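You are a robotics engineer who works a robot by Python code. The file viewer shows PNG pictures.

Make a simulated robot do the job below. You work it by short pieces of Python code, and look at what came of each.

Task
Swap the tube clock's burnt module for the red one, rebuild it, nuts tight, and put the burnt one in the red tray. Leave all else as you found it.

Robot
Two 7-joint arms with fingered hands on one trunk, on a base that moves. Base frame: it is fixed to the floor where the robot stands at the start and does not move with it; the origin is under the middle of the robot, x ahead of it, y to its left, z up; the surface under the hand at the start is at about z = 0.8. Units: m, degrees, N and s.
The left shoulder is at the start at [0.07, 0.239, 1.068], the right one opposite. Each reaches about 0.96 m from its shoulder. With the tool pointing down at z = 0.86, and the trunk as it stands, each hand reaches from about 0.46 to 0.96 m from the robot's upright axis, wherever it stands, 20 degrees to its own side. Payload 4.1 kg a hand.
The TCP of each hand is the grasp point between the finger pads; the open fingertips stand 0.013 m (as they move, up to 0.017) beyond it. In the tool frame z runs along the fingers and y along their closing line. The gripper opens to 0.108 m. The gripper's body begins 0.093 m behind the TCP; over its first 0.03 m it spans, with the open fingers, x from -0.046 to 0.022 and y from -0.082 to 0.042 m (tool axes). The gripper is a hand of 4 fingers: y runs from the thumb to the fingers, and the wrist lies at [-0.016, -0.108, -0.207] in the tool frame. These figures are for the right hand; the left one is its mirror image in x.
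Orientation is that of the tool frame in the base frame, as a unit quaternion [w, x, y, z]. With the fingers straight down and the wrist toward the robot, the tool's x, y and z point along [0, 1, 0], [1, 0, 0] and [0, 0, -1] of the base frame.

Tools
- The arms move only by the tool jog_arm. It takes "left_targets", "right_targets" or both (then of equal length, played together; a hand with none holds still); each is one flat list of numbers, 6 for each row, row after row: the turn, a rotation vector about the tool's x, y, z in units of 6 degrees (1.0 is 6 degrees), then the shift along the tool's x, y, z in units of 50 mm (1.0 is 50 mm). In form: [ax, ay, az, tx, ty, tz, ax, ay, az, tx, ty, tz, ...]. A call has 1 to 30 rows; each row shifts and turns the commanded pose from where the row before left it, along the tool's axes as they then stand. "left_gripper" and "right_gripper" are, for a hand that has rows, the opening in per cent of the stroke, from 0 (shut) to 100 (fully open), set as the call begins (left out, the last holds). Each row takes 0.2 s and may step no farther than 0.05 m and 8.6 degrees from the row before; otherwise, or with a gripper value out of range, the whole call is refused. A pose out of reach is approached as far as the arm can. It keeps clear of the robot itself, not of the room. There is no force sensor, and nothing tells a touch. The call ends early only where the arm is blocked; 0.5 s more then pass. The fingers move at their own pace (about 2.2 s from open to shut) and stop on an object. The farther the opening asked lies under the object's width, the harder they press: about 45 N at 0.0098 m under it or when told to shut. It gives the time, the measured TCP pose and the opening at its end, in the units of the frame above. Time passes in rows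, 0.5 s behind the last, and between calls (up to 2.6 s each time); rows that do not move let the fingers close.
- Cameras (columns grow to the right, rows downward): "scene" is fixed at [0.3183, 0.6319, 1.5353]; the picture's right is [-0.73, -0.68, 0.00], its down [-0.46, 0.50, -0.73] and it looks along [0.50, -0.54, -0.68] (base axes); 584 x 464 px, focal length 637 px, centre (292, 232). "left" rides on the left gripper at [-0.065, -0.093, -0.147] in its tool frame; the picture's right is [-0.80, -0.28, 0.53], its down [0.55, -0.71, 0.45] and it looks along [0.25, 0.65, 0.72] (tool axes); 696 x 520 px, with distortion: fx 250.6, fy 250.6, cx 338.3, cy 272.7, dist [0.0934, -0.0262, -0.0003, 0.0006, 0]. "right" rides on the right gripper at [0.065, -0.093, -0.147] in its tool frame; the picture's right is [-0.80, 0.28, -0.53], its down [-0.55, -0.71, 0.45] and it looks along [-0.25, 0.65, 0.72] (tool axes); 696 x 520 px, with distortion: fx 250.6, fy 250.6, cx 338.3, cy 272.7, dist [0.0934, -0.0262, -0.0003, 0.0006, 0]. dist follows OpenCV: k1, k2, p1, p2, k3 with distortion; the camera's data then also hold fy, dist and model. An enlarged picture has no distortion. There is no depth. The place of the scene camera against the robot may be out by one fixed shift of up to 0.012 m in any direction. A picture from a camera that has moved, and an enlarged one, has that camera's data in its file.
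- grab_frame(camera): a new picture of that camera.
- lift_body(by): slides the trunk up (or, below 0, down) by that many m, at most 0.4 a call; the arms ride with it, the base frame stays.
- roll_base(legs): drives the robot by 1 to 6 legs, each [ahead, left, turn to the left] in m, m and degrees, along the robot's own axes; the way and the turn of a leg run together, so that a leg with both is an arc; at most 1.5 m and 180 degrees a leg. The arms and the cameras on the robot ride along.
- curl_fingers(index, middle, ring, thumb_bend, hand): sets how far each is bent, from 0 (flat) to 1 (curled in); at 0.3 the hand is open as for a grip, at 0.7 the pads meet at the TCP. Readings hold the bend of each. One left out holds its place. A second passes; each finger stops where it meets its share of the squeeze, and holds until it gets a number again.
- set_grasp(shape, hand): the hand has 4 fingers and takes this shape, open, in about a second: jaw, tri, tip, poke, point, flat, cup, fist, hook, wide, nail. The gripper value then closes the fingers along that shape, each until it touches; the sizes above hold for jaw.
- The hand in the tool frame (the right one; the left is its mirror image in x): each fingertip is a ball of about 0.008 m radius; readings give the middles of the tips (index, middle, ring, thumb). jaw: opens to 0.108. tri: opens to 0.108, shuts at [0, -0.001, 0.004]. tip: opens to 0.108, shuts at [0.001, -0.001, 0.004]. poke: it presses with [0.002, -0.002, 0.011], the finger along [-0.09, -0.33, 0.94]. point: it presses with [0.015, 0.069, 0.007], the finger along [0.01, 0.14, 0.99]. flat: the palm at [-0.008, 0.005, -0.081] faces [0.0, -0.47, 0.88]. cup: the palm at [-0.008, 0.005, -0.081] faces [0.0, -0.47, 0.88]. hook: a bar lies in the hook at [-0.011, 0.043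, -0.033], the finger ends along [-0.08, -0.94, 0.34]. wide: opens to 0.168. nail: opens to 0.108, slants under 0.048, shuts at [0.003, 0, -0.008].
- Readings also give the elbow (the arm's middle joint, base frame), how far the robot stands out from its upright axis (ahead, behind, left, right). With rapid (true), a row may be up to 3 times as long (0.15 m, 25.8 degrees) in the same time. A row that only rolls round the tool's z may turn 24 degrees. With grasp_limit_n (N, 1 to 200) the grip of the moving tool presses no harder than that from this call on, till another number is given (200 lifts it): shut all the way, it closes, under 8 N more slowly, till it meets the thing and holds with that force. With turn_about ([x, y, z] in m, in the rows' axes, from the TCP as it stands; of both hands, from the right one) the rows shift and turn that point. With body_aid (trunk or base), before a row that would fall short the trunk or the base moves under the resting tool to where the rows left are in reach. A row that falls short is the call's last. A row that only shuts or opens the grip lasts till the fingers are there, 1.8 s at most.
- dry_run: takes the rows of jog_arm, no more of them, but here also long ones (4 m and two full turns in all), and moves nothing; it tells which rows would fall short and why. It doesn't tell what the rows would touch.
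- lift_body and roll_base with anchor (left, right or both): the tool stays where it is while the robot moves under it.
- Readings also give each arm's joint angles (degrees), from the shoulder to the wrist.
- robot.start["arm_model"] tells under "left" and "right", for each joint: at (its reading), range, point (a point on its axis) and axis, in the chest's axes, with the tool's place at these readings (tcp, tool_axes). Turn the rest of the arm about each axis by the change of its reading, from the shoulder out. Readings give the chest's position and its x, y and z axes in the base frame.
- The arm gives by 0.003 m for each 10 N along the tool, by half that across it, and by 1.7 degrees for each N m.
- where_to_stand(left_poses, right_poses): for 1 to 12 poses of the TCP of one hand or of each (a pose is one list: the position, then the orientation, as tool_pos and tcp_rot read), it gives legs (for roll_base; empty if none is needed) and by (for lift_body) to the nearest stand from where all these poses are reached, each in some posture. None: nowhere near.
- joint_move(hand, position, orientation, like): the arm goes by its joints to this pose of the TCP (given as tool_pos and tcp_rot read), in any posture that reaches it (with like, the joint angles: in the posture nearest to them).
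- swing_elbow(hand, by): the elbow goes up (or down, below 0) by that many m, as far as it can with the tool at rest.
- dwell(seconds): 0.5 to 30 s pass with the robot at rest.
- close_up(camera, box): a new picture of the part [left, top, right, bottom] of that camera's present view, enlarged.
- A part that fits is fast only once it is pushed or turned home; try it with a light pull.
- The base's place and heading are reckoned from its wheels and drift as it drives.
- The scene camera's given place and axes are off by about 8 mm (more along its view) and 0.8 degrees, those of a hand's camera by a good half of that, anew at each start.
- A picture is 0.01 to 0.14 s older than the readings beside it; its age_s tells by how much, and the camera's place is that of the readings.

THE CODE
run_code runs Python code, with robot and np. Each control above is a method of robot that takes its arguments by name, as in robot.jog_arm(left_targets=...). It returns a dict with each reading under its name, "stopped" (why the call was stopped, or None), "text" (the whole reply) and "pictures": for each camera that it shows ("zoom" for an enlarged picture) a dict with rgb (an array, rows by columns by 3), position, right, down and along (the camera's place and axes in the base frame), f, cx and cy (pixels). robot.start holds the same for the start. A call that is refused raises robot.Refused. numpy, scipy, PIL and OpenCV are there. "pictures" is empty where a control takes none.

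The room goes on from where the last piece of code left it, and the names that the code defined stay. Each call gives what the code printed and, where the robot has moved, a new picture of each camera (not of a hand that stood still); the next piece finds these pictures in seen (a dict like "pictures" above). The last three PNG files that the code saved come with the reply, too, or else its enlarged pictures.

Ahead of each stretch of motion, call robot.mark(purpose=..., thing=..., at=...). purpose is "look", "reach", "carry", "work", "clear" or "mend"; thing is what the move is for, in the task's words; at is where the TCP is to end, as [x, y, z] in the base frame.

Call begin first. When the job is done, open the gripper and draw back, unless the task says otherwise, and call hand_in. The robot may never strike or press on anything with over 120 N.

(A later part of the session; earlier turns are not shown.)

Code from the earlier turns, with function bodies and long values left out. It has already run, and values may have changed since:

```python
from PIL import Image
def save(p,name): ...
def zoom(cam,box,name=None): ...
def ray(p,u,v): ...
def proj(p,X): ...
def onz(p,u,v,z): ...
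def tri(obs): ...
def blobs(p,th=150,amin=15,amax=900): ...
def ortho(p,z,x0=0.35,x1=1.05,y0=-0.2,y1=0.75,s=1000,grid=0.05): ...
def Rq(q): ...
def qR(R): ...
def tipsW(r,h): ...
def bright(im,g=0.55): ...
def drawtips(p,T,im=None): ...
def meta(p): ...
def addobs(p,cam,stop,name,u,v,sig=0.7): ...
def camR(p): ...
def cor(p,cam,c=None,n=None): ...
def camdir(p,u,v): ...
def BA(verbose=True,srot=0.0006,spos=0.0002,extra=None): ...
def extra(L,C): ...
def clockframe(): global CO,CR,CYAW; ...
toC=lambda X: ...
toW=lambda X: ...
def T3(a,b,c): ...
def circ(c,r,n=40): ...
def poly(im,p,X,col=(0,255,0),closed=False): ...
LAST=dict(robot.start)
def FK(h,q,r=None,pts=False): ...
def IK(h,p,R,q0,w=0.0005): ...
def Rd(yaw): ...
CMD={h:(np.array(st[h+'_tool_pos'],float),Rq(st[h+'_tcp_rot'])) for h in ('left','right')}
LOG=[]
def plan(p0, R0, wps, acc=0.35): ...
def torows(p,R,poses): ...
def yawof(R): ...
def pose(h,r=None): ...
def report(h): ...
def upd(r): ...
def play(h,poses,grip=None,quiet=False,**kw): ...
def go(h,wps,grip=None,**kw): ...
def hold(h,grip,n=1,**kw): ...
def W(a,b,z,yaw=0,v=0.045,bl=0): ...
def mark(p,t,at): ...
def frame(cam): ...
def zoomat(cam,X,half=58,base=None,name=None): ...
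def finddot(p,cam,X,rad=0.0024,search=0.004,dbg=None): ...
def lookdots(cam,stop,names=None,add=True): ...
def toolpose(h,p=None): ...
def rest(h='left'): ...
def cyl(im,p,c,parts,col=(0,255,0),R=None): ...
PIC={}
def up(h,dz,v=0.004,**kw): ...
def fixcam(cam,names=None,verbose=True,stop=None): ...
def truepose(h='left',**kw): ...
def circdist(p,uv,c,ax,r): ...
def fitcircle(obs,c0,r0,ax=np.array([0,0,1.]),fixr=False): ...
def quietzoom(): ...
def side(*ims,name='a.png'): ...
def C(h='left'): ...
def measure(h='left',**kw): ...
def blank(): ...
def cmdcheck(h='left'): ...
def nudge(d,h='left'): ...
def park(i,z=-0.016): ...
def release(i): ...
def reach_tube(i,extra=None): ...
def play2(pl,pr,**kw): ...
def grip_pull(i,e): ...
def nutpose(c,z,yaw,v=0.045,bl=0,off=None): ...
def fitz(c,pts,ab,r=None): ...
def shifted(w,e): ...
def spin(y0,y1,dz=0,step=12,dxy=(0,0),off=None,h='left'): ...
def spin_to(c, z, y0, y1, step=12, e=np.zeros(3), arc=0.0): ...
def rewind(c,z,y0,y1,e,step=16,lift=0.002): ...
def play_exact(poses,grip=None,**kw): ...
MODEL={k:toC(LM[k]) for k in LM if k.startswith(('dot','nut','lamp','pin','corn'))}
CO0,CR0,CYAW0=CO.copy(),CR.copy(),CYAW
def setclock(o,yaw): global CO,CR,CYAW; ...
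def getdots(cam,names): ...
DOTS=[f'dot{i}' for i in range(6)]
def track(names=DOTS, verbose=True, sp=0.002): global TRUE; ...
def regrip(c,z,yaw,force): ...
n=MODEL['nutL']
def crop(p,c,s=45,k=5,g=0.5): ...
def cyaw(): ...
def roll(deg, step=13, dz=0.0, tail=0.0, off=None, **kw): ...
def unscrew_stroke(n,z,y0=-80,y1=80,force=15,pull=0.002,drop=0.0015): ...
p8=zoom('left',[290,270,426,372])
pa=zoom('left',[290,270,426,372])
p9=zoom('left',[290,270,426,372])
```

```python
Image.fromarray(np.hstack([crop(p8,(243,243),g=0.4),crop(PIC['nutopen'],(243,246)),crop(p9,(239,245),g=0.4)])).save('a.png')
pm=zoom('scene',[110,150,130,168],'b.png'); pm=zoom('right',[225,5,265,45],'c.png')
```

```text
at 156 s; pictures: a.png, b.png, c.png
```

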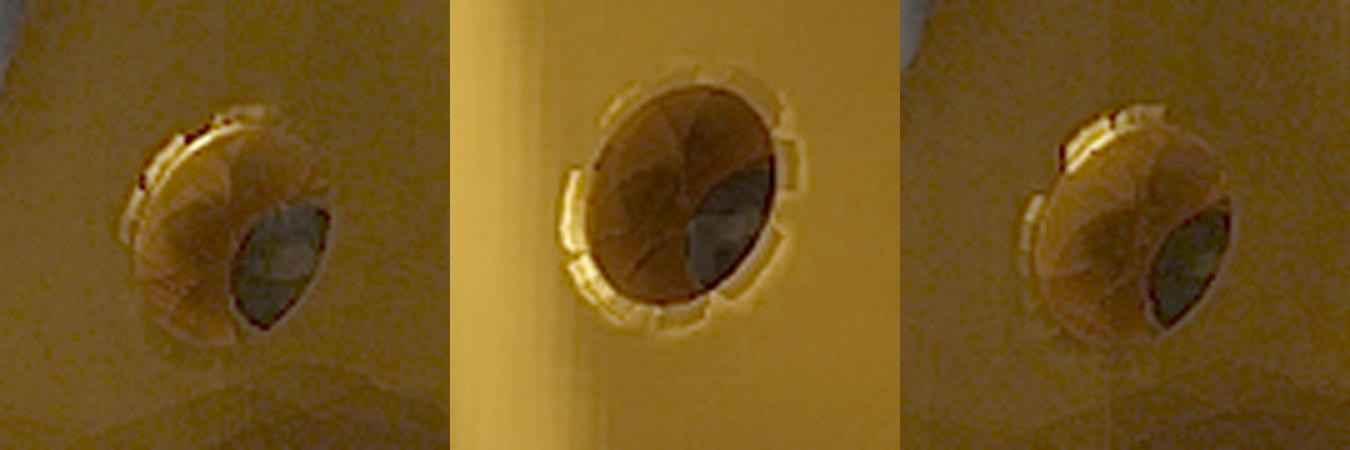

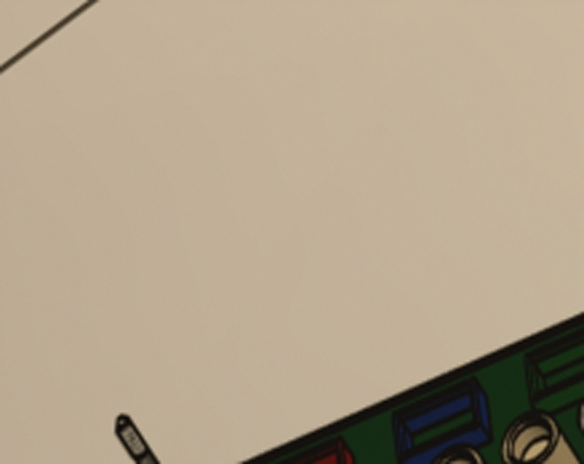

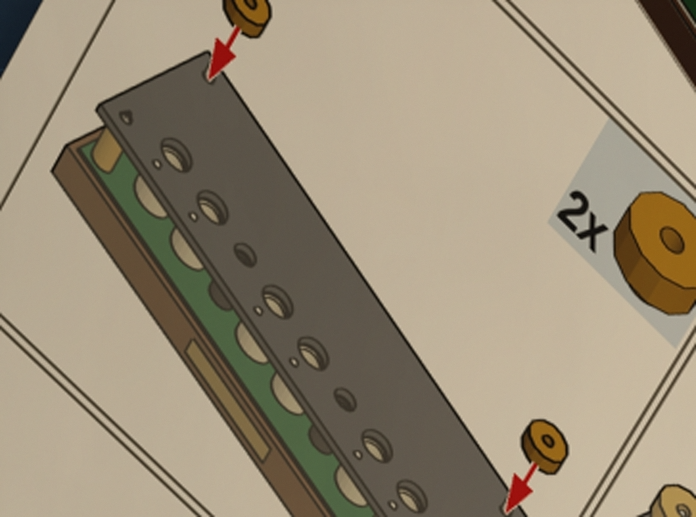

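```python
NUTPICS=[]
def stroke(n,z,y0,y1,force=15,drop=0.0,dz=0.0005):
    if drop: play('left',[nudge([0,0,-drop*0.5]),nudge([0,0,-drop])],quiet=True)
    hold('left',35,quiet=True)
    play_exact(rewind(n,z,cyaw(),y0,[-0.0005,0,0.002]))
    e=track(); d=(nutpose(n,z,y0)[0]-CMD['left'][0])@CR-e
    PIC['nutopen']=zoom('left',[290,270,426,372]); NUTPICS.append((PIC['nutopen'],TRUE[2].copy(),CO.copy(),CR.copy()))
    if np.abs(d[:2]).max()>0.0012 or abs(d[2])>0.002: print('nudge',d); play('left',[nudge(d)],grip=28,grasp_limit_n=force,quiet=True)
    hold('left',0,grasp_limit_n=force,quiet=True)
    roll(y1-y0,dz=dz,step=14)
def pulltest(d=0.0058):
    pa=zoom('left',[290,270,426,372]); track()
    up('left',d,v=0.003); pb=zoom('left',[290,270,426,372]); side(pa,pb)
    lookdots('scene','x',add=False,names=['dot0','dot1']); lookdots('right','x',add=False,names=DOTS[2:])
stroke(n,0.0165,-92,88,drop=0.005)
stroke(n,0.017,-92,88)
pulltest()
Image.fromarray(np.hstack([crop(q[0],(243,243)) for q in NUTPICS])).save('b.png')
```

```text
left t=161.5 C=[0.0799 0.1335 0.0179] yaw=-92.0 err_mm(C)=[-1.3 -1.5  3.4] rot=[ 0.26  0.2  -0.03] open=0.0362 stop=None
track L6 S4 res=0.5 clock shift=[4.6 0.3] yaw=-1.92 | true C=[0.0806 0.1345 0.0177] yaw=-91.98 err=[-0.3 -0.6  3.2] cam n=[-0.1  1.6 -0.5]
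left t=166.1 C=[0.08   0.1315 0.0166] yaw=87.7 err_mm(C)=[-0.8 -1.3  1.6] rot=[ 0.09 -0.24 -0.38] open=0.016 stop=None
left t=171.6 C=[0.0832 0.1348 0.0159] yaw=-92.0 err_mm(C)=[ 2.  -0.3  0.9] rot=[-0.11  0.01  0.03] open=0.0382 stop=None
track L6 S4 res=0.5 clock shift=[4.6 0.3] yaw=-1.93 | true C=[0.0819 0.1347 0.0171] yaw=-92.08 err=[ 0.7 -0.4  2.1] cam n=[ 0.7  0.7 -0.2]
left t=176.6 C=[0.079  0.1345 0.016 ] yaw=87.8 err_mm(C)=[-2.1  1.9  0.5] rot=[ 0.09 -0.24 -0.2 ] open=0.0156 stop=None
track L2 S2 res=0.1 clock shift=[4.5 0.3] yaw=-2.03 | true C=[0.0803 0.1333 0.017 ] yaw=87.72 err=[-0.6  0.5  1.5] cam n=[-0.1 -0.2  0.2]
left t=177.5 C=[0.0797 0.1324 0.0205] yaw=87.9 err_mm(C)=[-1.3 -0.4 -0.8] rot=[ 0.1  -0.13 -0.2 ] open=0.0162 stop=None
dot0 1.05 [0.03 0.01] | dot1 1.05 [0.03 0.03] | 
dot2 1.12 [1.33 0.28] | dot3 1.11 [1.31 0.19] | dot4 1.09 [1.09 0.01] | dot5 1.09 [ 1.13 -0.12] |
at 177 s; pictures: scene, left, a.png, b.png
```

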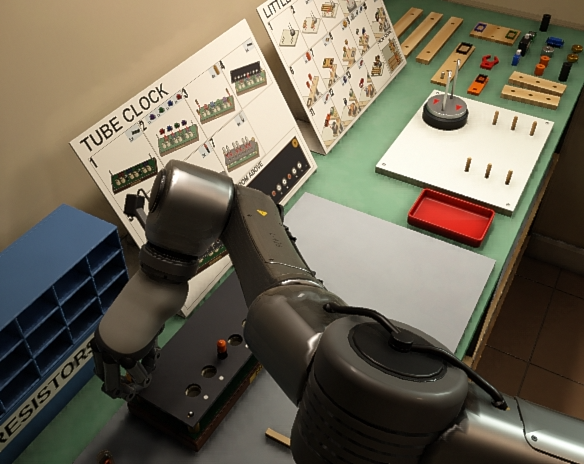

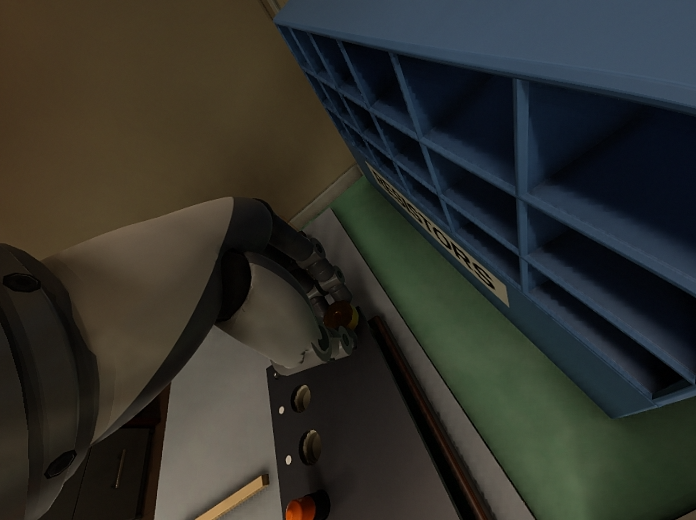

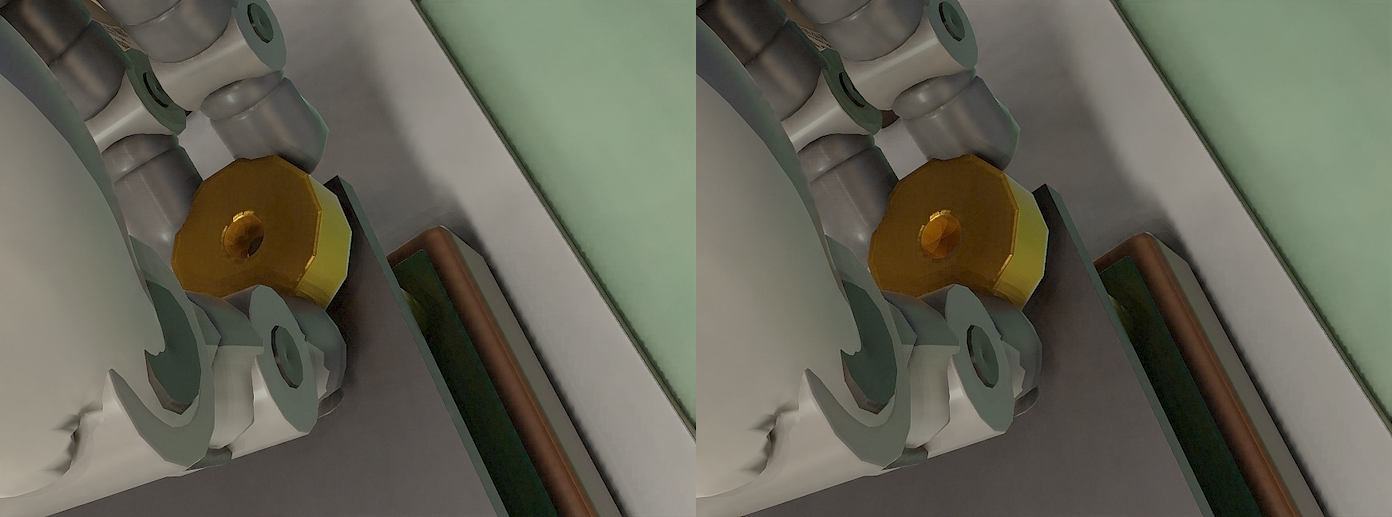

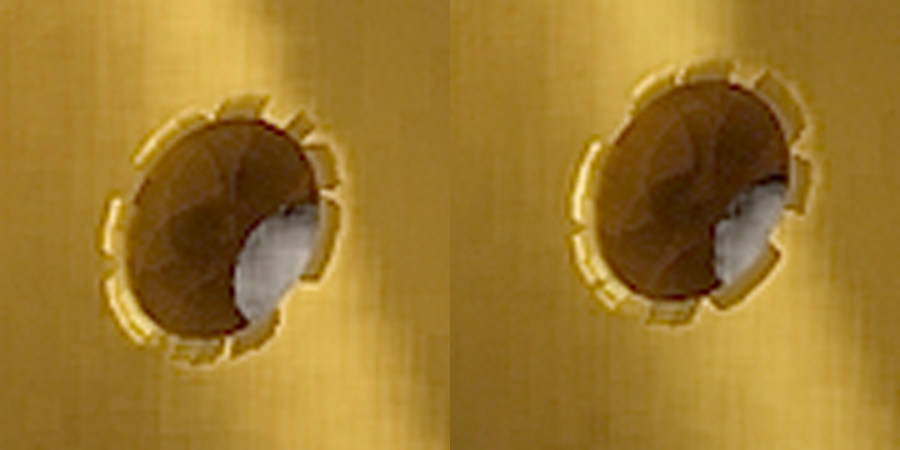

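```python
def W0(a,b,z,yaw=0,v=0.045,bl=0): return (np.array([a,b,z])@CR0.T+CO0,Rd(np.degrees(CYAW0)+yaw),v,bl)
PIC['nutLfree']=zoom('left',[290,270,426,372])
p,R=CMD['left']; NPARK={'L':(-0.02,-0.27),'R':(-0.02,-0.21)}; a,b=NPARK['L']
poses=plan(p,R,[(p+[0,0,0.016],R,0.01),(p+[0,0,0.045],R,0.03,0.02),W0(a,b,0.062,0,bl=0.04),W0(a,b,-0.036,0,v=0.03)])
print(len(poses),robot.dry_run(left_targets=torows(*CMD['left'],poses[:30]))['text'])
mark('carry','left nut',W0(a,b,-0.044)[0])
play('left',poses)
pa=zoom('left',[290,270,426,372]); side(PIC['nutLfree'],pa); rest()
X=CMD['left'][0]; pr=zoomat('right',X,half=40); ps=zoomat('scene',X,half=35); side(pr,name='b.png')
ps=zoomat('scene',toW([0.081,0.134,0.005]),half=35); save(ps,'c.png')
```

```text
18 every row is in reach
left fingertips at the last pose, as now bent (base frame): [[0.756, 0.012, 0.826], [0.747, 0.03, 0.826], [0.727, 0.043, 0.901], [0.721, 0.013, 0.827]]
left t=181.7 C=[-0.0166 -0.2698 -0.0343] yaw=1.9 err_mm(C)=[-1.6  1.2  1.7] rot=[ 0.07 -0.09 -0.13] open=0.0162 stop=None
rest C=[-0.0147 -0.2701 -0.0342] err_mm=[0.3  0.86 1.77] rot=[ 0.18 -0.03 -0.16]
at 182 s; pictures: scene, left, a.png, b.png, c.png
```

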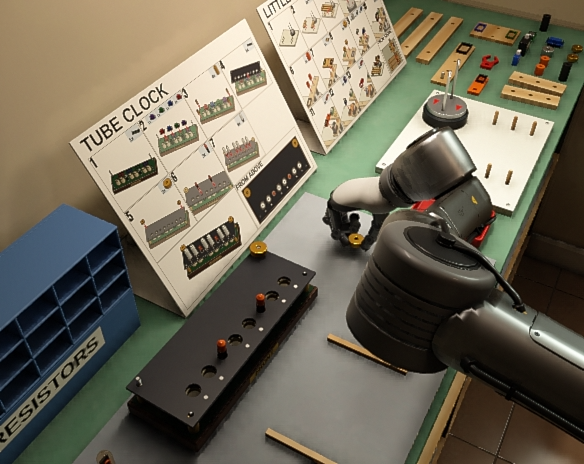

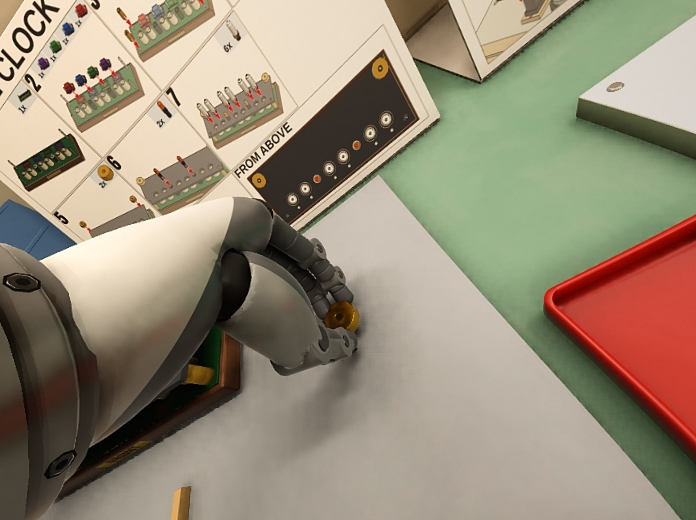

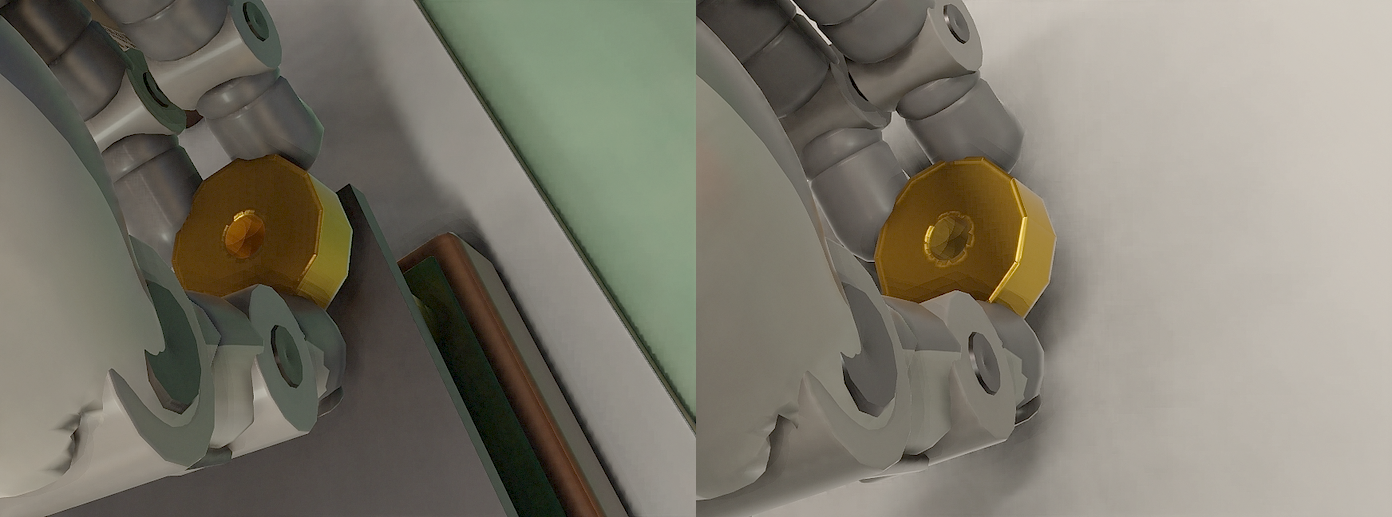

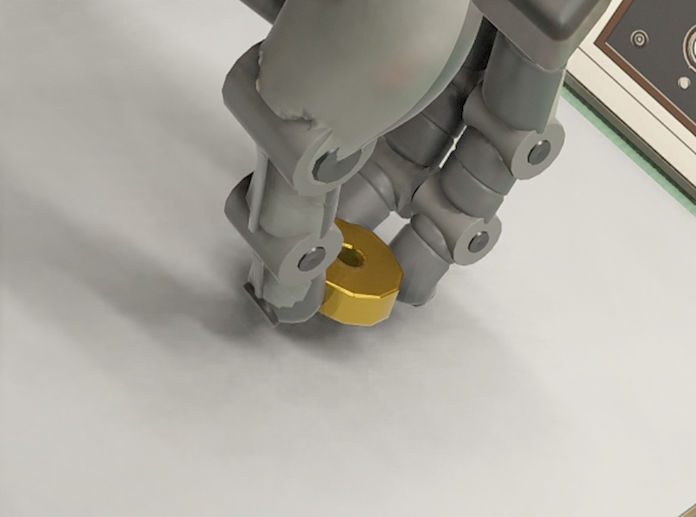

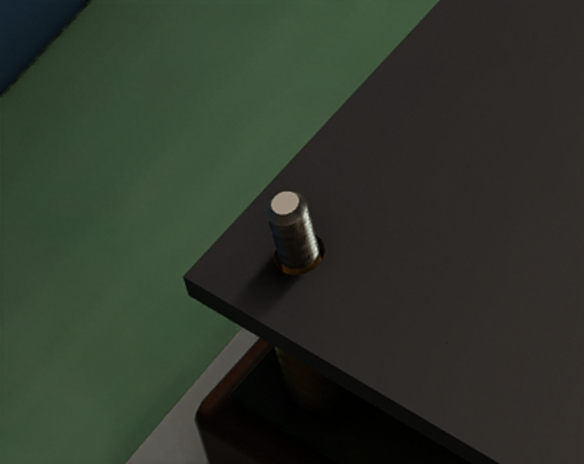

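```python
go('left',[W0(a,b,-0.0465,0,v=0.004)])
pb=zoom('left',[290,270,426,372]); pr0=zoomat('right',CMD['left'][0],half=40)
NCMD={'L':CMD['left']}
mark('clear','left nut',W0(a,b,0.0)[0])
hold('left',38)
pc=zoom('left',[290,270,426,372]); PIC['nutLrel']=pc; side(pb,pc); pr=zoomat('right',CMD['left'][0],half=40); side(pr0,pr,name='b.png'); print(LAST['left_joint angles'],LAST['left_elbow'])
```

```text
left t=182.8 C=[-0.0153 -0.2716 -0.0438] yaw=1.9 err_mm(C)=[-0.3 -0.6  2.7] rot=[ 0.07 -0.09 -0.13] open=0.016 stop=None
left t=184.5 C=[-0.0155 -0.2718 -0.044 ] yaw=1.9 err_mm(C)=[-0.5 -0.9  2.5] rot=[ 0.07 -0.09 -0.13] open=0.0476 stop=None
[93.5, 32.9, -99.1, 93.3, 57.1, -70.2, 105.7] [0.4709, 0.298, 1.1321]
at 185 s; pictures: scene, left, a.png, b.png
```

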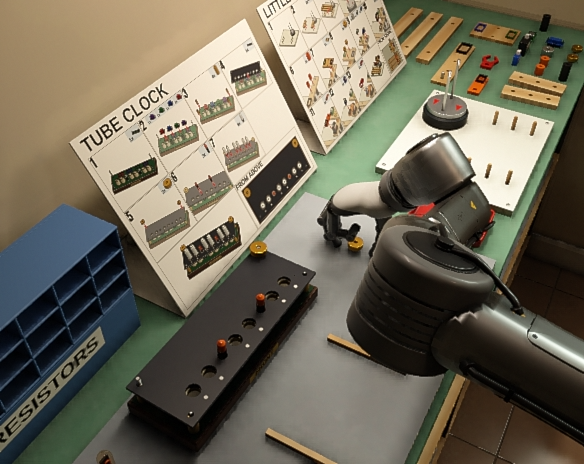

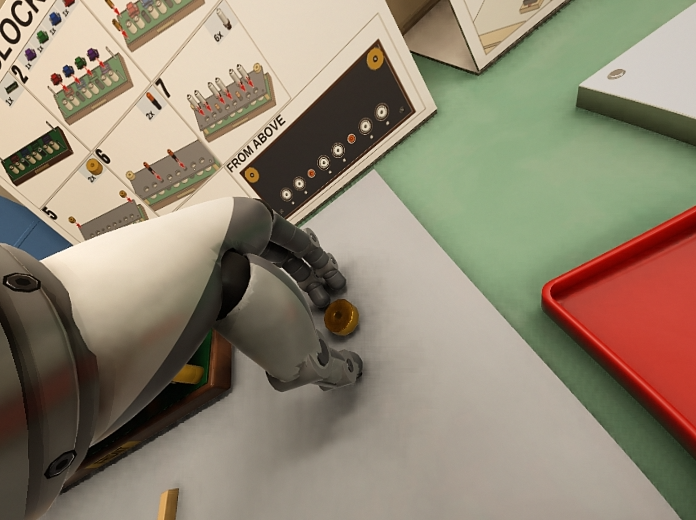

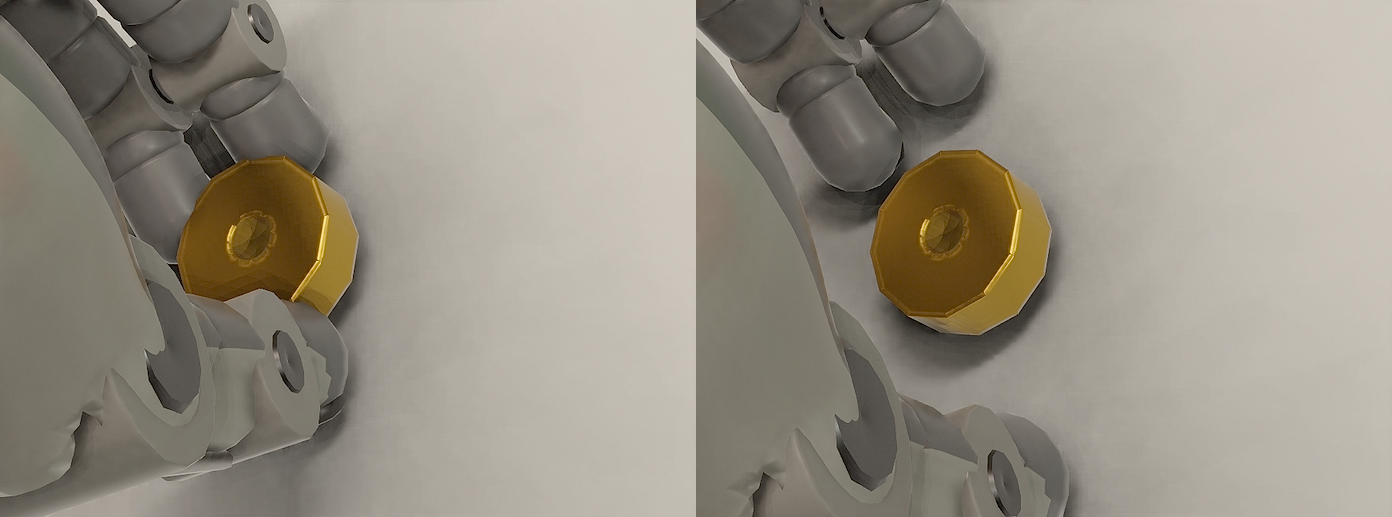

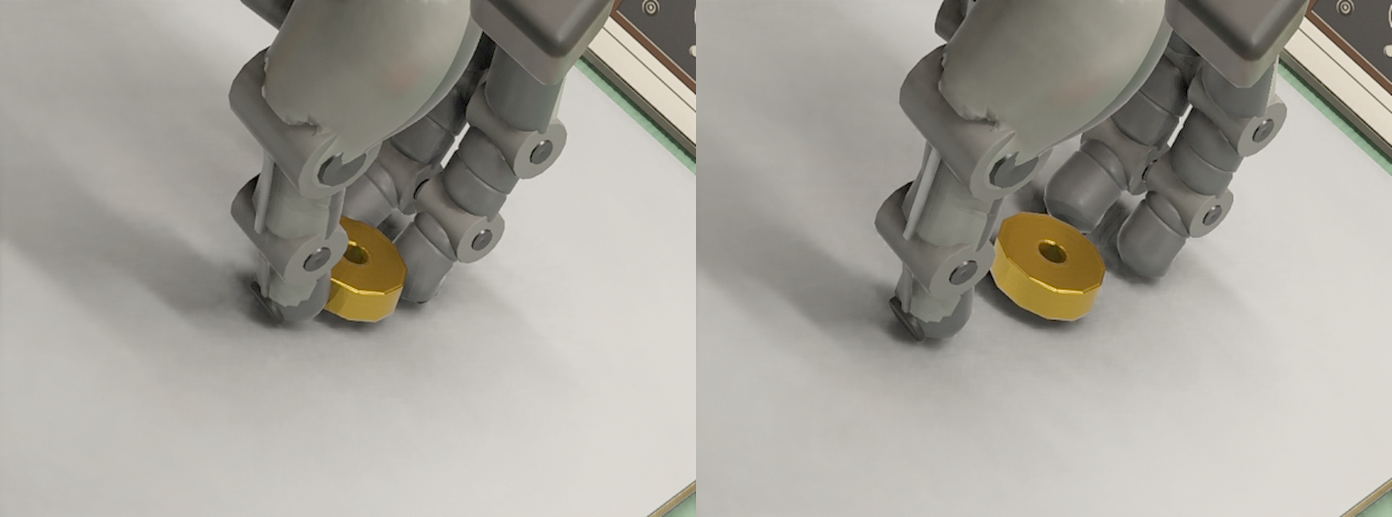

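```python
n=MODEL['nutR']; c=C(); p,R=CMD['left']
E=[-0.0005,0,0.002]
poses=plan(p,R,[(p+[0,0,0.095],R,0.04,0.03),shifted(nutpose(n,0.06,-92,bl=0.02),E),shifted(nutpose(n,0.03,-92,v=0.02),E),shifted(nutpose(n,0.014,-92,v=0.008),E)])
turn=[nutpose(n,0.013,y)[:2] for y in np.linspace(-92,75,4)]
t=robot.dry_run(left_targets=torows(*CMD['left'],poses+turn))['text']; print(len(poses),t); assert 'every row' in t
mark('reach','right nut',toW([n[0],n[1],0.014]))
play('left',poses,grip=40)
e=track(names=DOTS+['nutR']); side(zoom('left',[290,270,426,372])); print(LAST['left_joint angles'],LAST['left_elbow'])
```

```text
19 every row is in reach
left fingertips at the last pose, as now bent (base frame): [[0.813, 0.203, 0.876], [0.795, 0.199, 0.876], [0.775, 0.165, 0.94], [0.798, 0.136, 0.877]]
left t=188.8 C=[ 0.0811 -0.1316  0.0134] yaw=-92.0 err_mm(C)=[-0.1  0.8  1.4] rot=[0.26 0.2  0.03] open=0.0424 stop=None
track L4 S4 res=0.3 clock shift=[4.7 0.2] yaw=-1.91 | true C=[ 0.0809 -0.1316  0.0143] yaw=-92.14 err=[0.2 1.1 2.3] cam n=[ 0.4  1.2 -0.5]
[84.8, 38.4, -67.9, 47.0, 119.0, -73.2, -58.3] [0.4597, 0.3428, 1.1024]
at 189 s; pictures: scene, left, a.png
```

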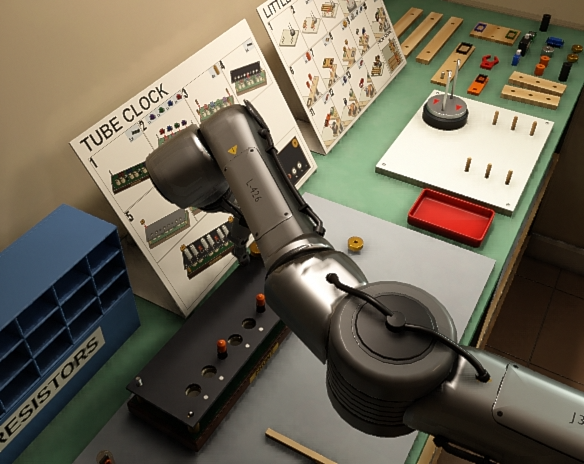

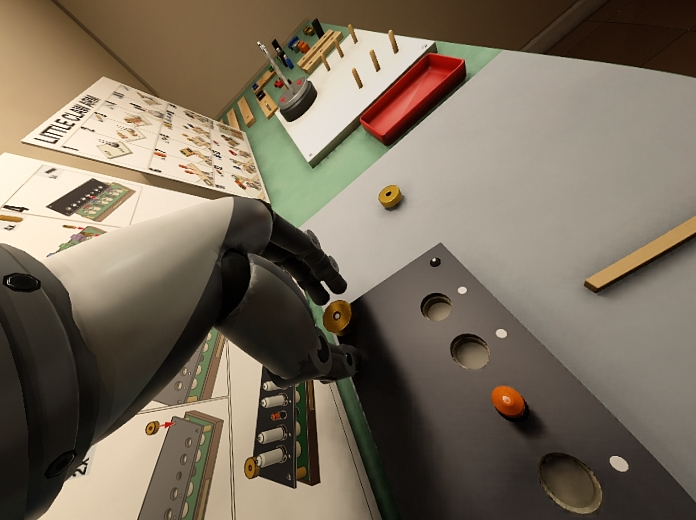

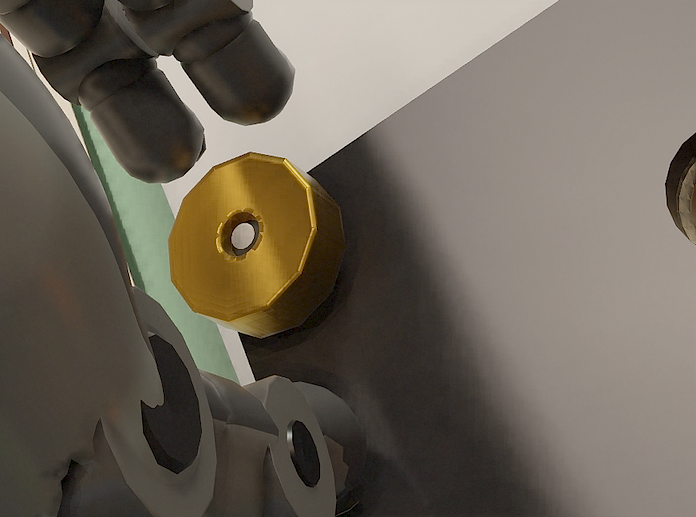

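```python
mark('work','right nut',toW([n[0],n[1],0.018]))
NUTPICS=[(zoom('left',[290,270,426,372]),TRUE[2].copy(),CO.copy(),CR.copy())]
hold('left',0,grasp_limit_n=20)
pa=zoom('left',[290,270,426,372])
roll(166,dz=0.0005,step=11)
pb=zoom('left',[290,270,426,372]); side(pa,pb); track(); print(LAST['left_joint angles'],LAST['left_elbow'])
```

```text
left t=190.3 C=[ 0.081  -0.1319  0.0133] yaw=-92.1 err_mm(C)=[0.2 0.8 1.3] rot=[0.37 0.18 0.03] open=0.0203 stop=None
left t=194.0 C=[ 0.0782 -0.1351  0.0147] yaw=73.8 err_mm(C)=[-2.1 -0.2  2.2] rot=[ 0.08 -0.14 -0.08] open=0.0171 stop=None
track L1 S6 res=0.2 clock shift=[4.6 0.2] yaw=-1.96 | true C=[ 0.0801 -0.1351  0.0147] yaw=73.83 err=[-0.5 -0.3  2.2] cam n=[ 0.5  0.3 -0.2]
[96.5, 22.9, -99.1, 51.3, 84.4, -99.5, 130.5] [0.4736, 0.2248, 1.1311]
at 194 s; pictures: scene, left, a.png
```

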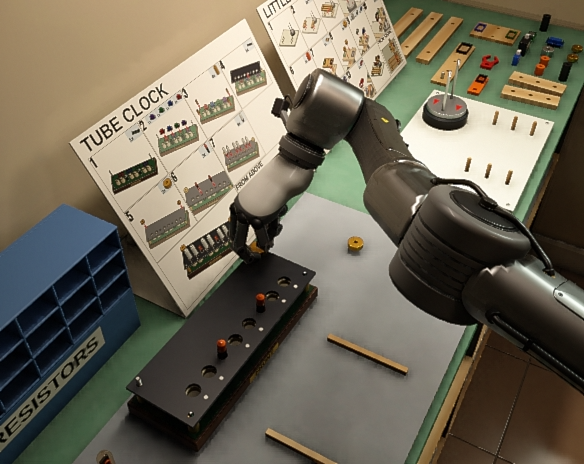

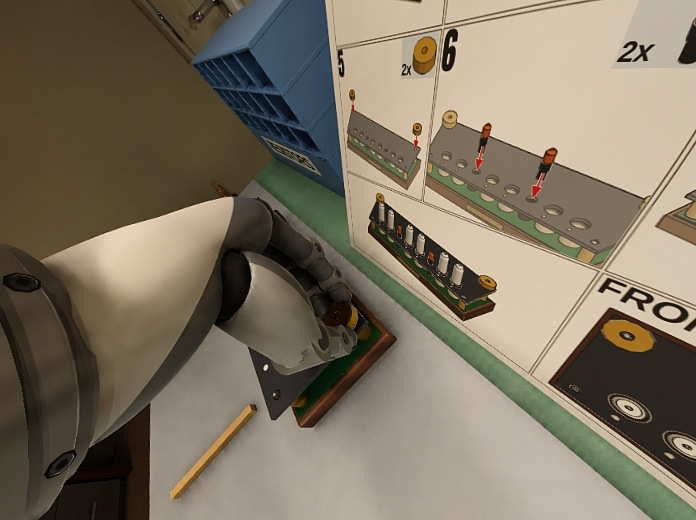

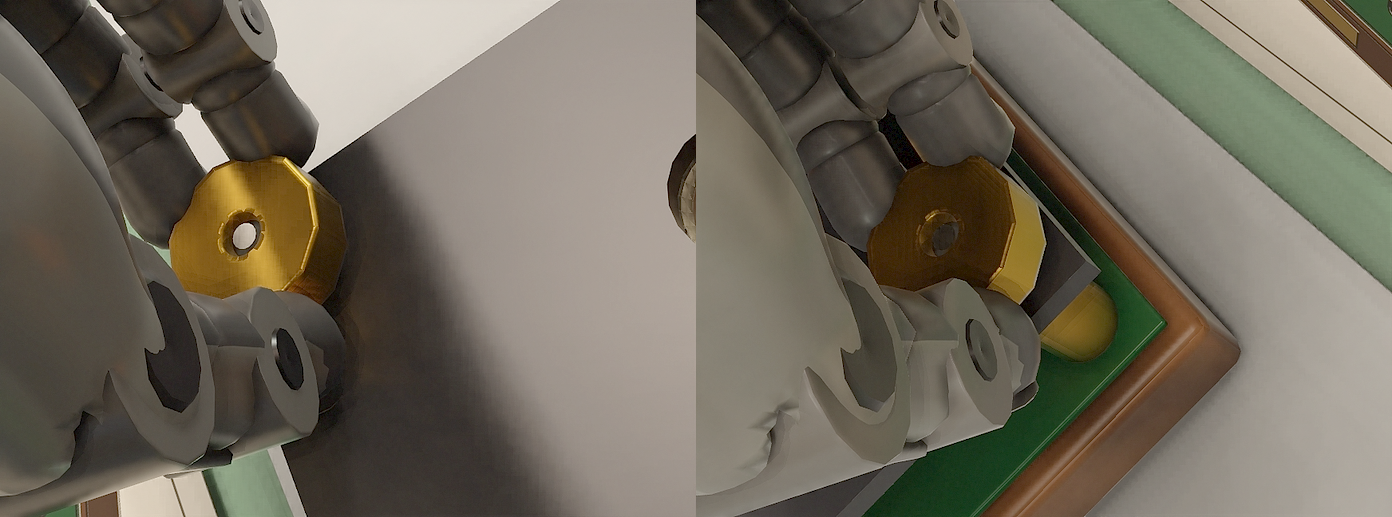

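```python
for k in range(1,5):
    stroke(n,0.0142+0.00045*k,-92,74)
Image.fromarray(np.hstack([crop(q[0],(243,240),k=3) for q in NUTPICS])).save('b.png'); side(zoom('left',[290,270,426,372]))
```

```text
left t=198.8 C=[ 0.0811 -0.1328  0.0138] yaw=-92.1 err_mm(C)=[-0.1 -0.3  1.2] rot=[ 0.1  -0.13 -0.15] open=0.0391 stop=None
track L3 S4 res=0.3 clock shift=[4.7 0.2] yaw=-1.93 | true C=[ 0.0815 -0.1332  0.0144] yaw=-92.17 err=[ 0.4 -0.7  1.8] cam n=[0.  1.  0.2]
left t=203.6 C=[ 0.0795 -0.1345  0.0147] yaw=74.2 err_mm(C)=[-1.1  0.3  1.6] rot=[ 0.08 -0.14  0.2 ] open=0.0176 stop=None
left t=208.3 C=[ 0.0818 -0.1339  0.0143] yaw=-92.2 err_mm(C)=[ 0.7 -1.4  1.2] rot=[-0.14 -0.21 -0.18] open=0.0374 stop=None
track L3 S4 res=0.3 clock shift=[4.6 0.2] yaw=-1.98 | true C=[ 0.0814 -0.1334  0.0153] yaw=-92.14 err=[ 0.1 -0.9  2.2] cam n=[ 1.5  1.2 -0.8]
left t=212.9 C=[ 0.0803 -0.1337  0.0141] yaw=74.0 err_mm(C)=[-0.7  1.   0.5] rot=[ 0.36  0.03 -0.06] open=0.0168 stop=None
left t=218.1 C=[ 0.0808 -0.1326  0.013 ] yaw=-92.0 err_mm(C)=[-0.4 -0.2 -0.5] rot=[ 0.11 -0.01 -0.02] open=0.0376 stop=None
track L3 S4 res=0.3 clock shift=[ 4.9 -0.1] yaw=-1.79 | true C=[ 0.0795 -0.1324  0.0145] yaw=-92.32 err=[-0.9  0.1  0.9] cam n=[ 0.7  0.4 -0.1]
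left t=222.5 C=[ 0.0804 -0.1341  0.0137] yaw=74.0 err_mm(C)=[ 0.4  0.7 -0.3] rot=[-0.08  0.14  0.21] open=0.0172 stop=None
left t=227.0 C=[ 0.0804 -0.1343  0.0147] yaw=-92.0 err_mm(C)=[-0.8 -1.8  0.7] rot=[ 0.21 -0.14  0.02] open=0.0397 stop=None
track L3 S4 res=0.2 clock shift=[4.4 0. ] yaw=-2.06 | true C=[ 0.0814 -0.1336  0.0148] yaw=-91.80 err=[-0.9 -1.4  0.8] cam n=[ 0.2  1.7 -0.6]
left t=232.2 C=[ 0.0804 -0.1354  0.0144] yaw=74.3 err_mm(C)=[-1.6 -0.9 -0.1] rot=[ 0.11 -0.03  0.02] open=0.0172 stop=None
at 232 s; pictures: scene, b.png, a.png
```

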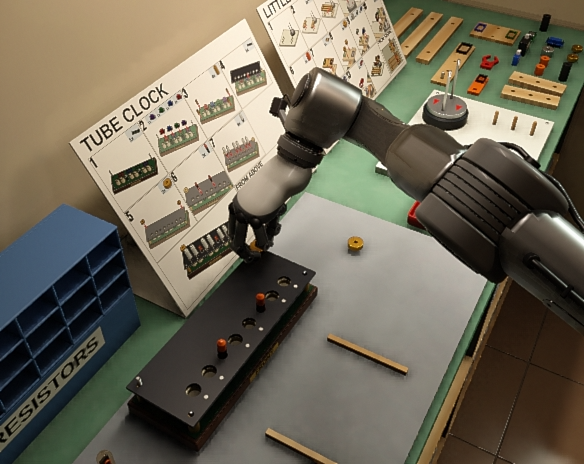

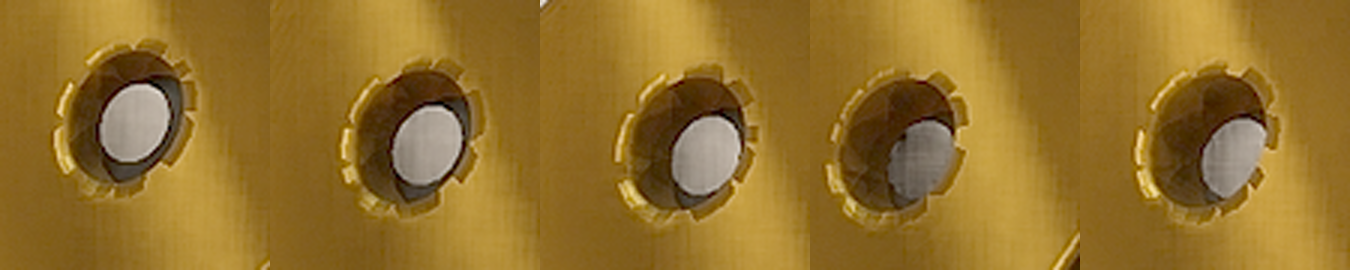

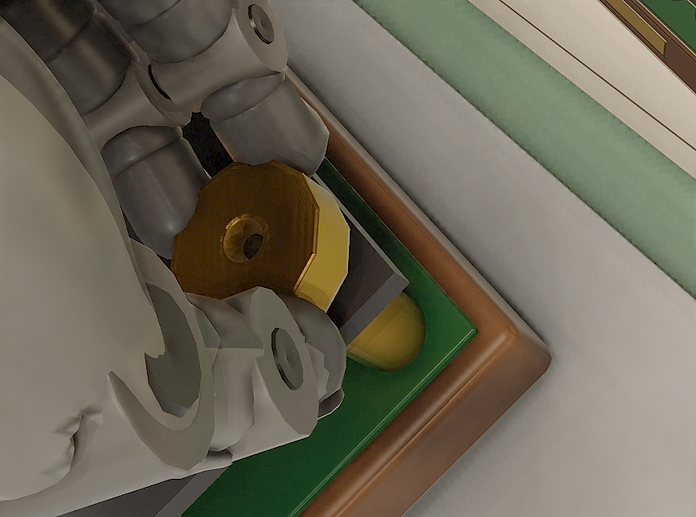

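```python
for r in LOG[-17:]: print(r['clock'],r['left_joint angles'],r['left_elbow'],r['chest position'],r['trunk travel left (down, up)'])
print(LAST['right_tool_pos'],LAST['right_elbow'])
rows=[0,0,166/6,0,0,0,0,0,-166/6,0,0,0]*2
print(robot.dry_run(left_targets=rows)['text'])
```

```text
194.0 [96.5, 22.9, -99.1, 51.3, 84.4, -99.5, 130.5] [0.4736, 0.2248, 1.1311] [0.0032, -0.0026, 1.0653] [-0.575, 0.365]
195.7 [96.5, 22.6, -99.0, 50.8, 84.4, -99.5, 130.2] [0.4744, 0.2243, 1.1304] [0.0057, -0.0002, 1.0672] [-0.575, 0.365]
198.8 [85.0, 38.4, -68.5, 47.1, 119.3, -72.6, -58.4] [0.4597, 0.3465, 1.098] [0.0047, -0.0011, 1.0709] [-0.575, 0.365]
200.5 [84.9, 38.4, -68.5, 47.2, 119.3, -72.6, -58.3] [0.4597, 0.3465, 1.098] [0.0051, -0.0016, 1.0709] [-0.575, 0.365]
203.6 [98.2, 22.5, -103.9, 51.5, 88.7, -97.2, 131.0] [0.4742, 0.2207, 1.1382] [0.0046, -0.0013, 1.0712] [-0.575, 0.365]
205.2 [98.3, 22.4, -103.8, 51.5, 88.7, -97.1, 130.9] [0.4729, 0.2225, 1.1409] [0.0042, -0.0021, 1.0707] [-0.575, 0.365]
208.3 [85.7, 38.8, -70.0, 47.3, 121.0, -72.0, -58.8] [0.458, 0.3446, 1.1072] [0.0045, -0.001, 1.0679] [-0.575, 0.365]
209.6 [85.7, 38.7, -70.1, 47.2, 121.0, -72.1, -58.6] [0.4617, 0.3452, 1.105] [0.0045, -0.0011, 1.0679] [-0.575, 0.365]
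212.9 [99.6, 21.6, -107.4, 50.2, 92.0, -95.6, 129.9] [0.4718, 0.2131, 1.143] [0.0027, -0.0011, 1.069] [-0.575, 0.365]
215.1 [100.2, 21.7, -108.8, 50.8, 93.2, -94.7, 130.3] [0.472, 0.2156, 1.1504] [0.0046, -0.0015, 1.0693] [-0.575, 0.365]
218.1 [86.0, 39.2, -71.6, 47.7, 122.4, -71.4, -59.0] [0.4586, 0.347, 1.108] [0.0048, -0.001, 1.0692] [-0.575, 0.365]
219.4 [86.0, 39.2, -71.7, 47.8, 122.4, -71.3, -58.8] [0.4586, 0.347, 1.108] [0.0049, -0.0011, 1.069] [-0.575, 0.365]
222.5 [102.1, 20.9, -113.7, 50.5, 98.2, -92.3, 129.9] [0.4686, 0.2072, 1.1587] [0.005, -0.0021, 1.0709] [-0.575, 0.365]
223.9 [102.1, 20.9, -113.8, 50.5, 98.1, -92.3, 129.8] [0.4666, 0.2077, 1.159] [0.0033, -0.0025, 1.0686] [-0.575, 0.365]
227.0 [87.7, 38.9, -75.3, 46.6, 125.6, -70.6, -59.7] [0.4585, 0.3428, 1.1142] [0.0044, -0.0013, 1.0675] [-0.575, 0.365]
228.9 [87.7, 38.9, -75.2, 46.5, 125.6, -70.6, -59.8] [0.4585, 0.3428, 1.1142] [0.0044, -0.0014, 1.0675] [-0.575, 0.365]
232.2 [104.1, 19.7, -119.4, 50.3, 103.4, -89.7, 129.5] [0.4657, 0.1956, 1.1696] [0.0045, -0.0019, 1.0685] [-0.575, 0.365]
[0.4762, -0.3336, 1.062] [0.1313, -0.5971, 1.1963]
every row is in reach
left fingertips at the last pose, as now bent (base frame): [[0.814, 0.185, 0.877], [0.795, 0.185, 0.877], [0.776, 0.168, 0.952], [0.802, 0.154, 0.878]]
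at 232 s; pictures: scene
```

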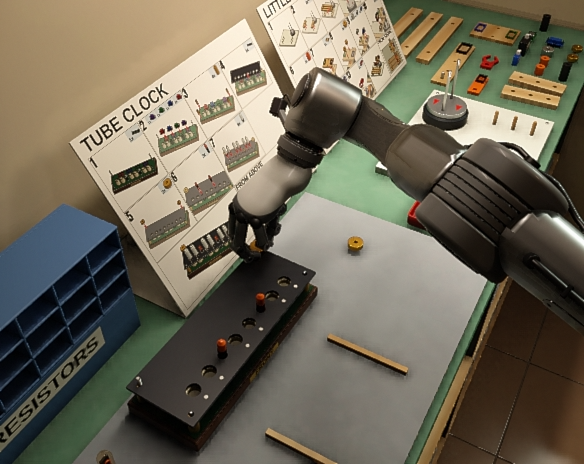

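```python
for k in range(5,9):
    stroke(n,0.0142+0.00045*k,-92,74); print(LAST['left_joint angles'])
pulltest()
Image.fromarray(np.hstack([crop(q[0],(243,240),k=3) for q in NUTPICS[4:]])).save('b.png')
```

```text
left t=236.7 C=[ 0.0808 -0.1332  0.015 ] yaw=-92.2 err_mm(C)=[-0.4 -0.7  0.6] rot=[ 0.1  -0.13 -0.17] open=0.0383 stop=None
track L3 S4 res=0.4 clock shift=[ 4.8 -0.2] yaw=-1.83 | true C=[ 0.0799 -0.1339  0.0165] yaw=-92.45 err=[-0.2 -1.3  2. ] cam n=[ 0.2  1.2 -1.2]
nudge [ 0.0007  0.0014 -0.    ]
left t=241.5 C=[ 0.0796 -0.1343  0.0159] yaw=73.8 err_mm(C)=[-0.9 -0.7  1. ] rot=[ 0.31 -0.2   0.06] open=0.0192 stop=None
[104.8, 19.6, -120.6, 50.6, 104.4, -89.2, 129.2]
left t=245.9 C=[ 0.081  -0.1344  0.0149] yaw=-92.3 err_mm(C)=[-0.2 -1.9  0. ] rot=[ 0.01  0.11 -0.28] open=0.0363 stop=None
track L3 S4 res=0.3 clock shift=[ 4.8 -0.2] yaw=-1.89 | true C=[ 0.0811 -0.1331  0.0161] yaw=-92.32 err=[-0.3 -0.7  1.2] cam n=[-0.2  1.7 -0.5]
left t=250.5 C=[ 0.0805 -0.1348  0.0146] yaw=73.8 err_mm(C)=[-0.4 -0.  -0.8] rot=[ 0.25 -0.42 -0.28] open=0.0153 stop=None
[105.4, 19.2, -122.5, 50.9, 105.9, -87.9, 129.4]
left t=255.1 C=[ 0.0792 -0.1328  0.0149] yaw=-92.2 err_mm(C)=[-2.  -0.4 -0.4] rot=[ 0.    0.   -0.22] open=0.0376 stop=None
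track L3 S4 res=0.2 clock shift=[ 4.7 -0.2] yaw=-1.98 | true C=[ 0.0801 -0.1322  0.0168] yaw=-92.22 err=[-1.4  0.2  1.4] cam n=[ 0.2  0.9 -0.6]
left t=259.6 C=[ 0.0818 -0.1358  0.0166] yaw=74.0 err_mm(C)=[ 0.7 -1.1  0.8] rot=[ 0.08  0.33 -0.1 ] open=0.0169 stop=None
[104.2, 19.4, -119.4, 49.5, 103.6, -89.9, 128.6]
left t=264.3 C=[ 0.0801 -0.1331  0.0161] yaw=-92.3 err_mm(C)=[-1.1 -0.6  0.3] rot=[-0.26 -0.2  -0.25] open=0.0388 stop=None
track L3 S4 res=0.3 clock shift=[ 4.7 -0.2] yaw=-1.90 | true C=[ 0.0809 -0.1336  0.0171] yaw=-92.27 err=[-0.  -1.   1.3] cam n=[-0.5  1.  -0.4]
left t=268.8 C=[ 0.0782 -0.1331  0.0167] yaw=74.0 err_mm(C)=[-2.4  1.8  0.4] rot=[ 0.11 -0.03  0.1 ] open=0.0175 stop=None
[105.2, 19.2, -122.0, 50.4, 105.8, -88.5, 129.0]
track L1 S6 res=0.2 clock shift=[ 4.5 -0.1] yaw=-2.04 | true C=[ 0.0813 -0.1331  0.0182] yaw=74.07 err=[0.2 1.7 1.9] cam n=[ 1.7  0.5 -0.7]
left t=269.7 C=[ 0.0785 -0.1334  0.0206] yaw=74.2 err_mm(C)=[-2.5  1.4 -1.5] rot=[ 0.22 -0.06  0.1 ] open=0.0175 stop=None
dot0 1.03 [ 0.   -0.01] | dot1 1.03 [ 0.   -0.04] | 
dot2 1.13 [-2.04 -1.18] | dot3 1.12 [-2.03 -1.13] | dot4 1.08 [-2.15 -1.04] | dot5 1.07 [-2.17 -0.99] |
at 270 s; pictures: scene, left, a.png, b.png
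```

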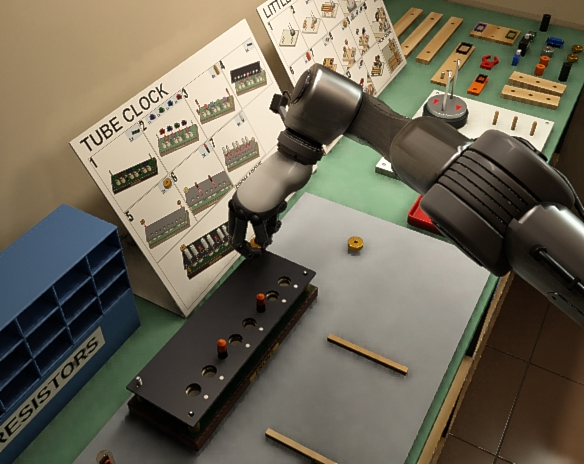

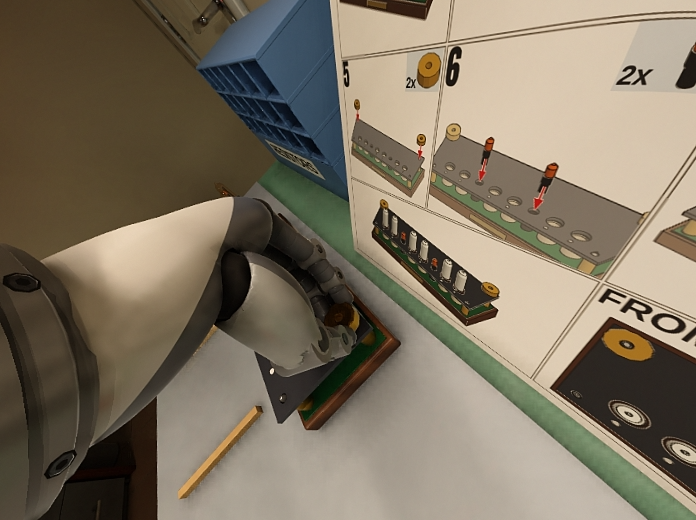

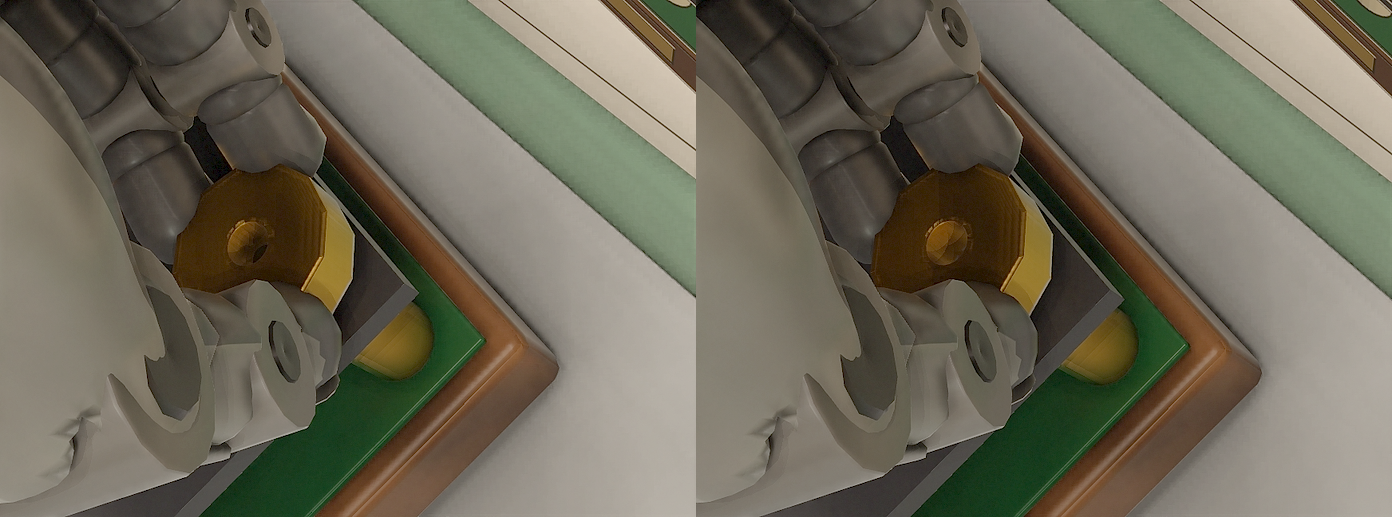

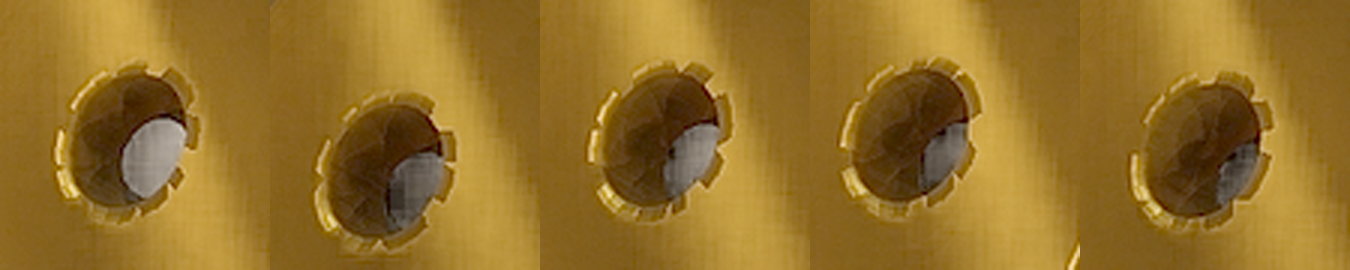

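```python
p,R=CMD['left']; a,b=NPARK['R']
poses=plan(p,R,[(p+[0,0,0.014],R,0.01),(p+[0,0,0.035],R,0.03,0.015),W0(a,b,0.05,0,bl=0.025),W0(a,b,-0.036,0,v=0.03),W0(a,b,-0.046,0,v=0.004)])
mark('carry','right nut',W0(a,b,-0.044)[0])
play('left',poses)
pb=zoom('left',[290,270,426,372]); NCMD['R']=CMD['left']
mark('clear','right nut',W0(a,b,0.0)[0])
hold('left',38)
pc=zoom('left',[290,270,426,372]); PIC['nutRrel']=pc; side(pb,pc); print(LAST['left_joint angles'],LAST['left_elbow'])
track()
ps=zoomat('scene',toW([0.04,0,0]),half=135); save(ps,'b.png')
```

```text
left t=273.8 C=[-0.0199 -0.2106 -0.0433] yaw=1.8 err_mm(C)=[-2.8  0.   2.7] rot=[-0.09 -0.07 -0.29] open=0.015 stop=None
left t=275.5 C=[-0.02   -0.2111 -0.0435] yaw=1.8 err_mm(C)=[-2.9 -0.5  2.5] rot=[-0.09 -0.07 -0.29] open=0.0452 stop=None
[109.4, 36.4, -124.5, 102.1, 60.7, -51.0, 118.5] [0.4428, 0.2975, 1.2272]
track L0 S6 res=0.2 clock shift=[ 4.5 -0.1] yaw=-2.02 | true C=[-0.0178 -0.2121 -0.0419] yaw=1.70 err=[-0.7 -1.5  4.1] cam n=[0. 0. 0.]
at 275 s; pictures: scene, left, a.png, b.png
```

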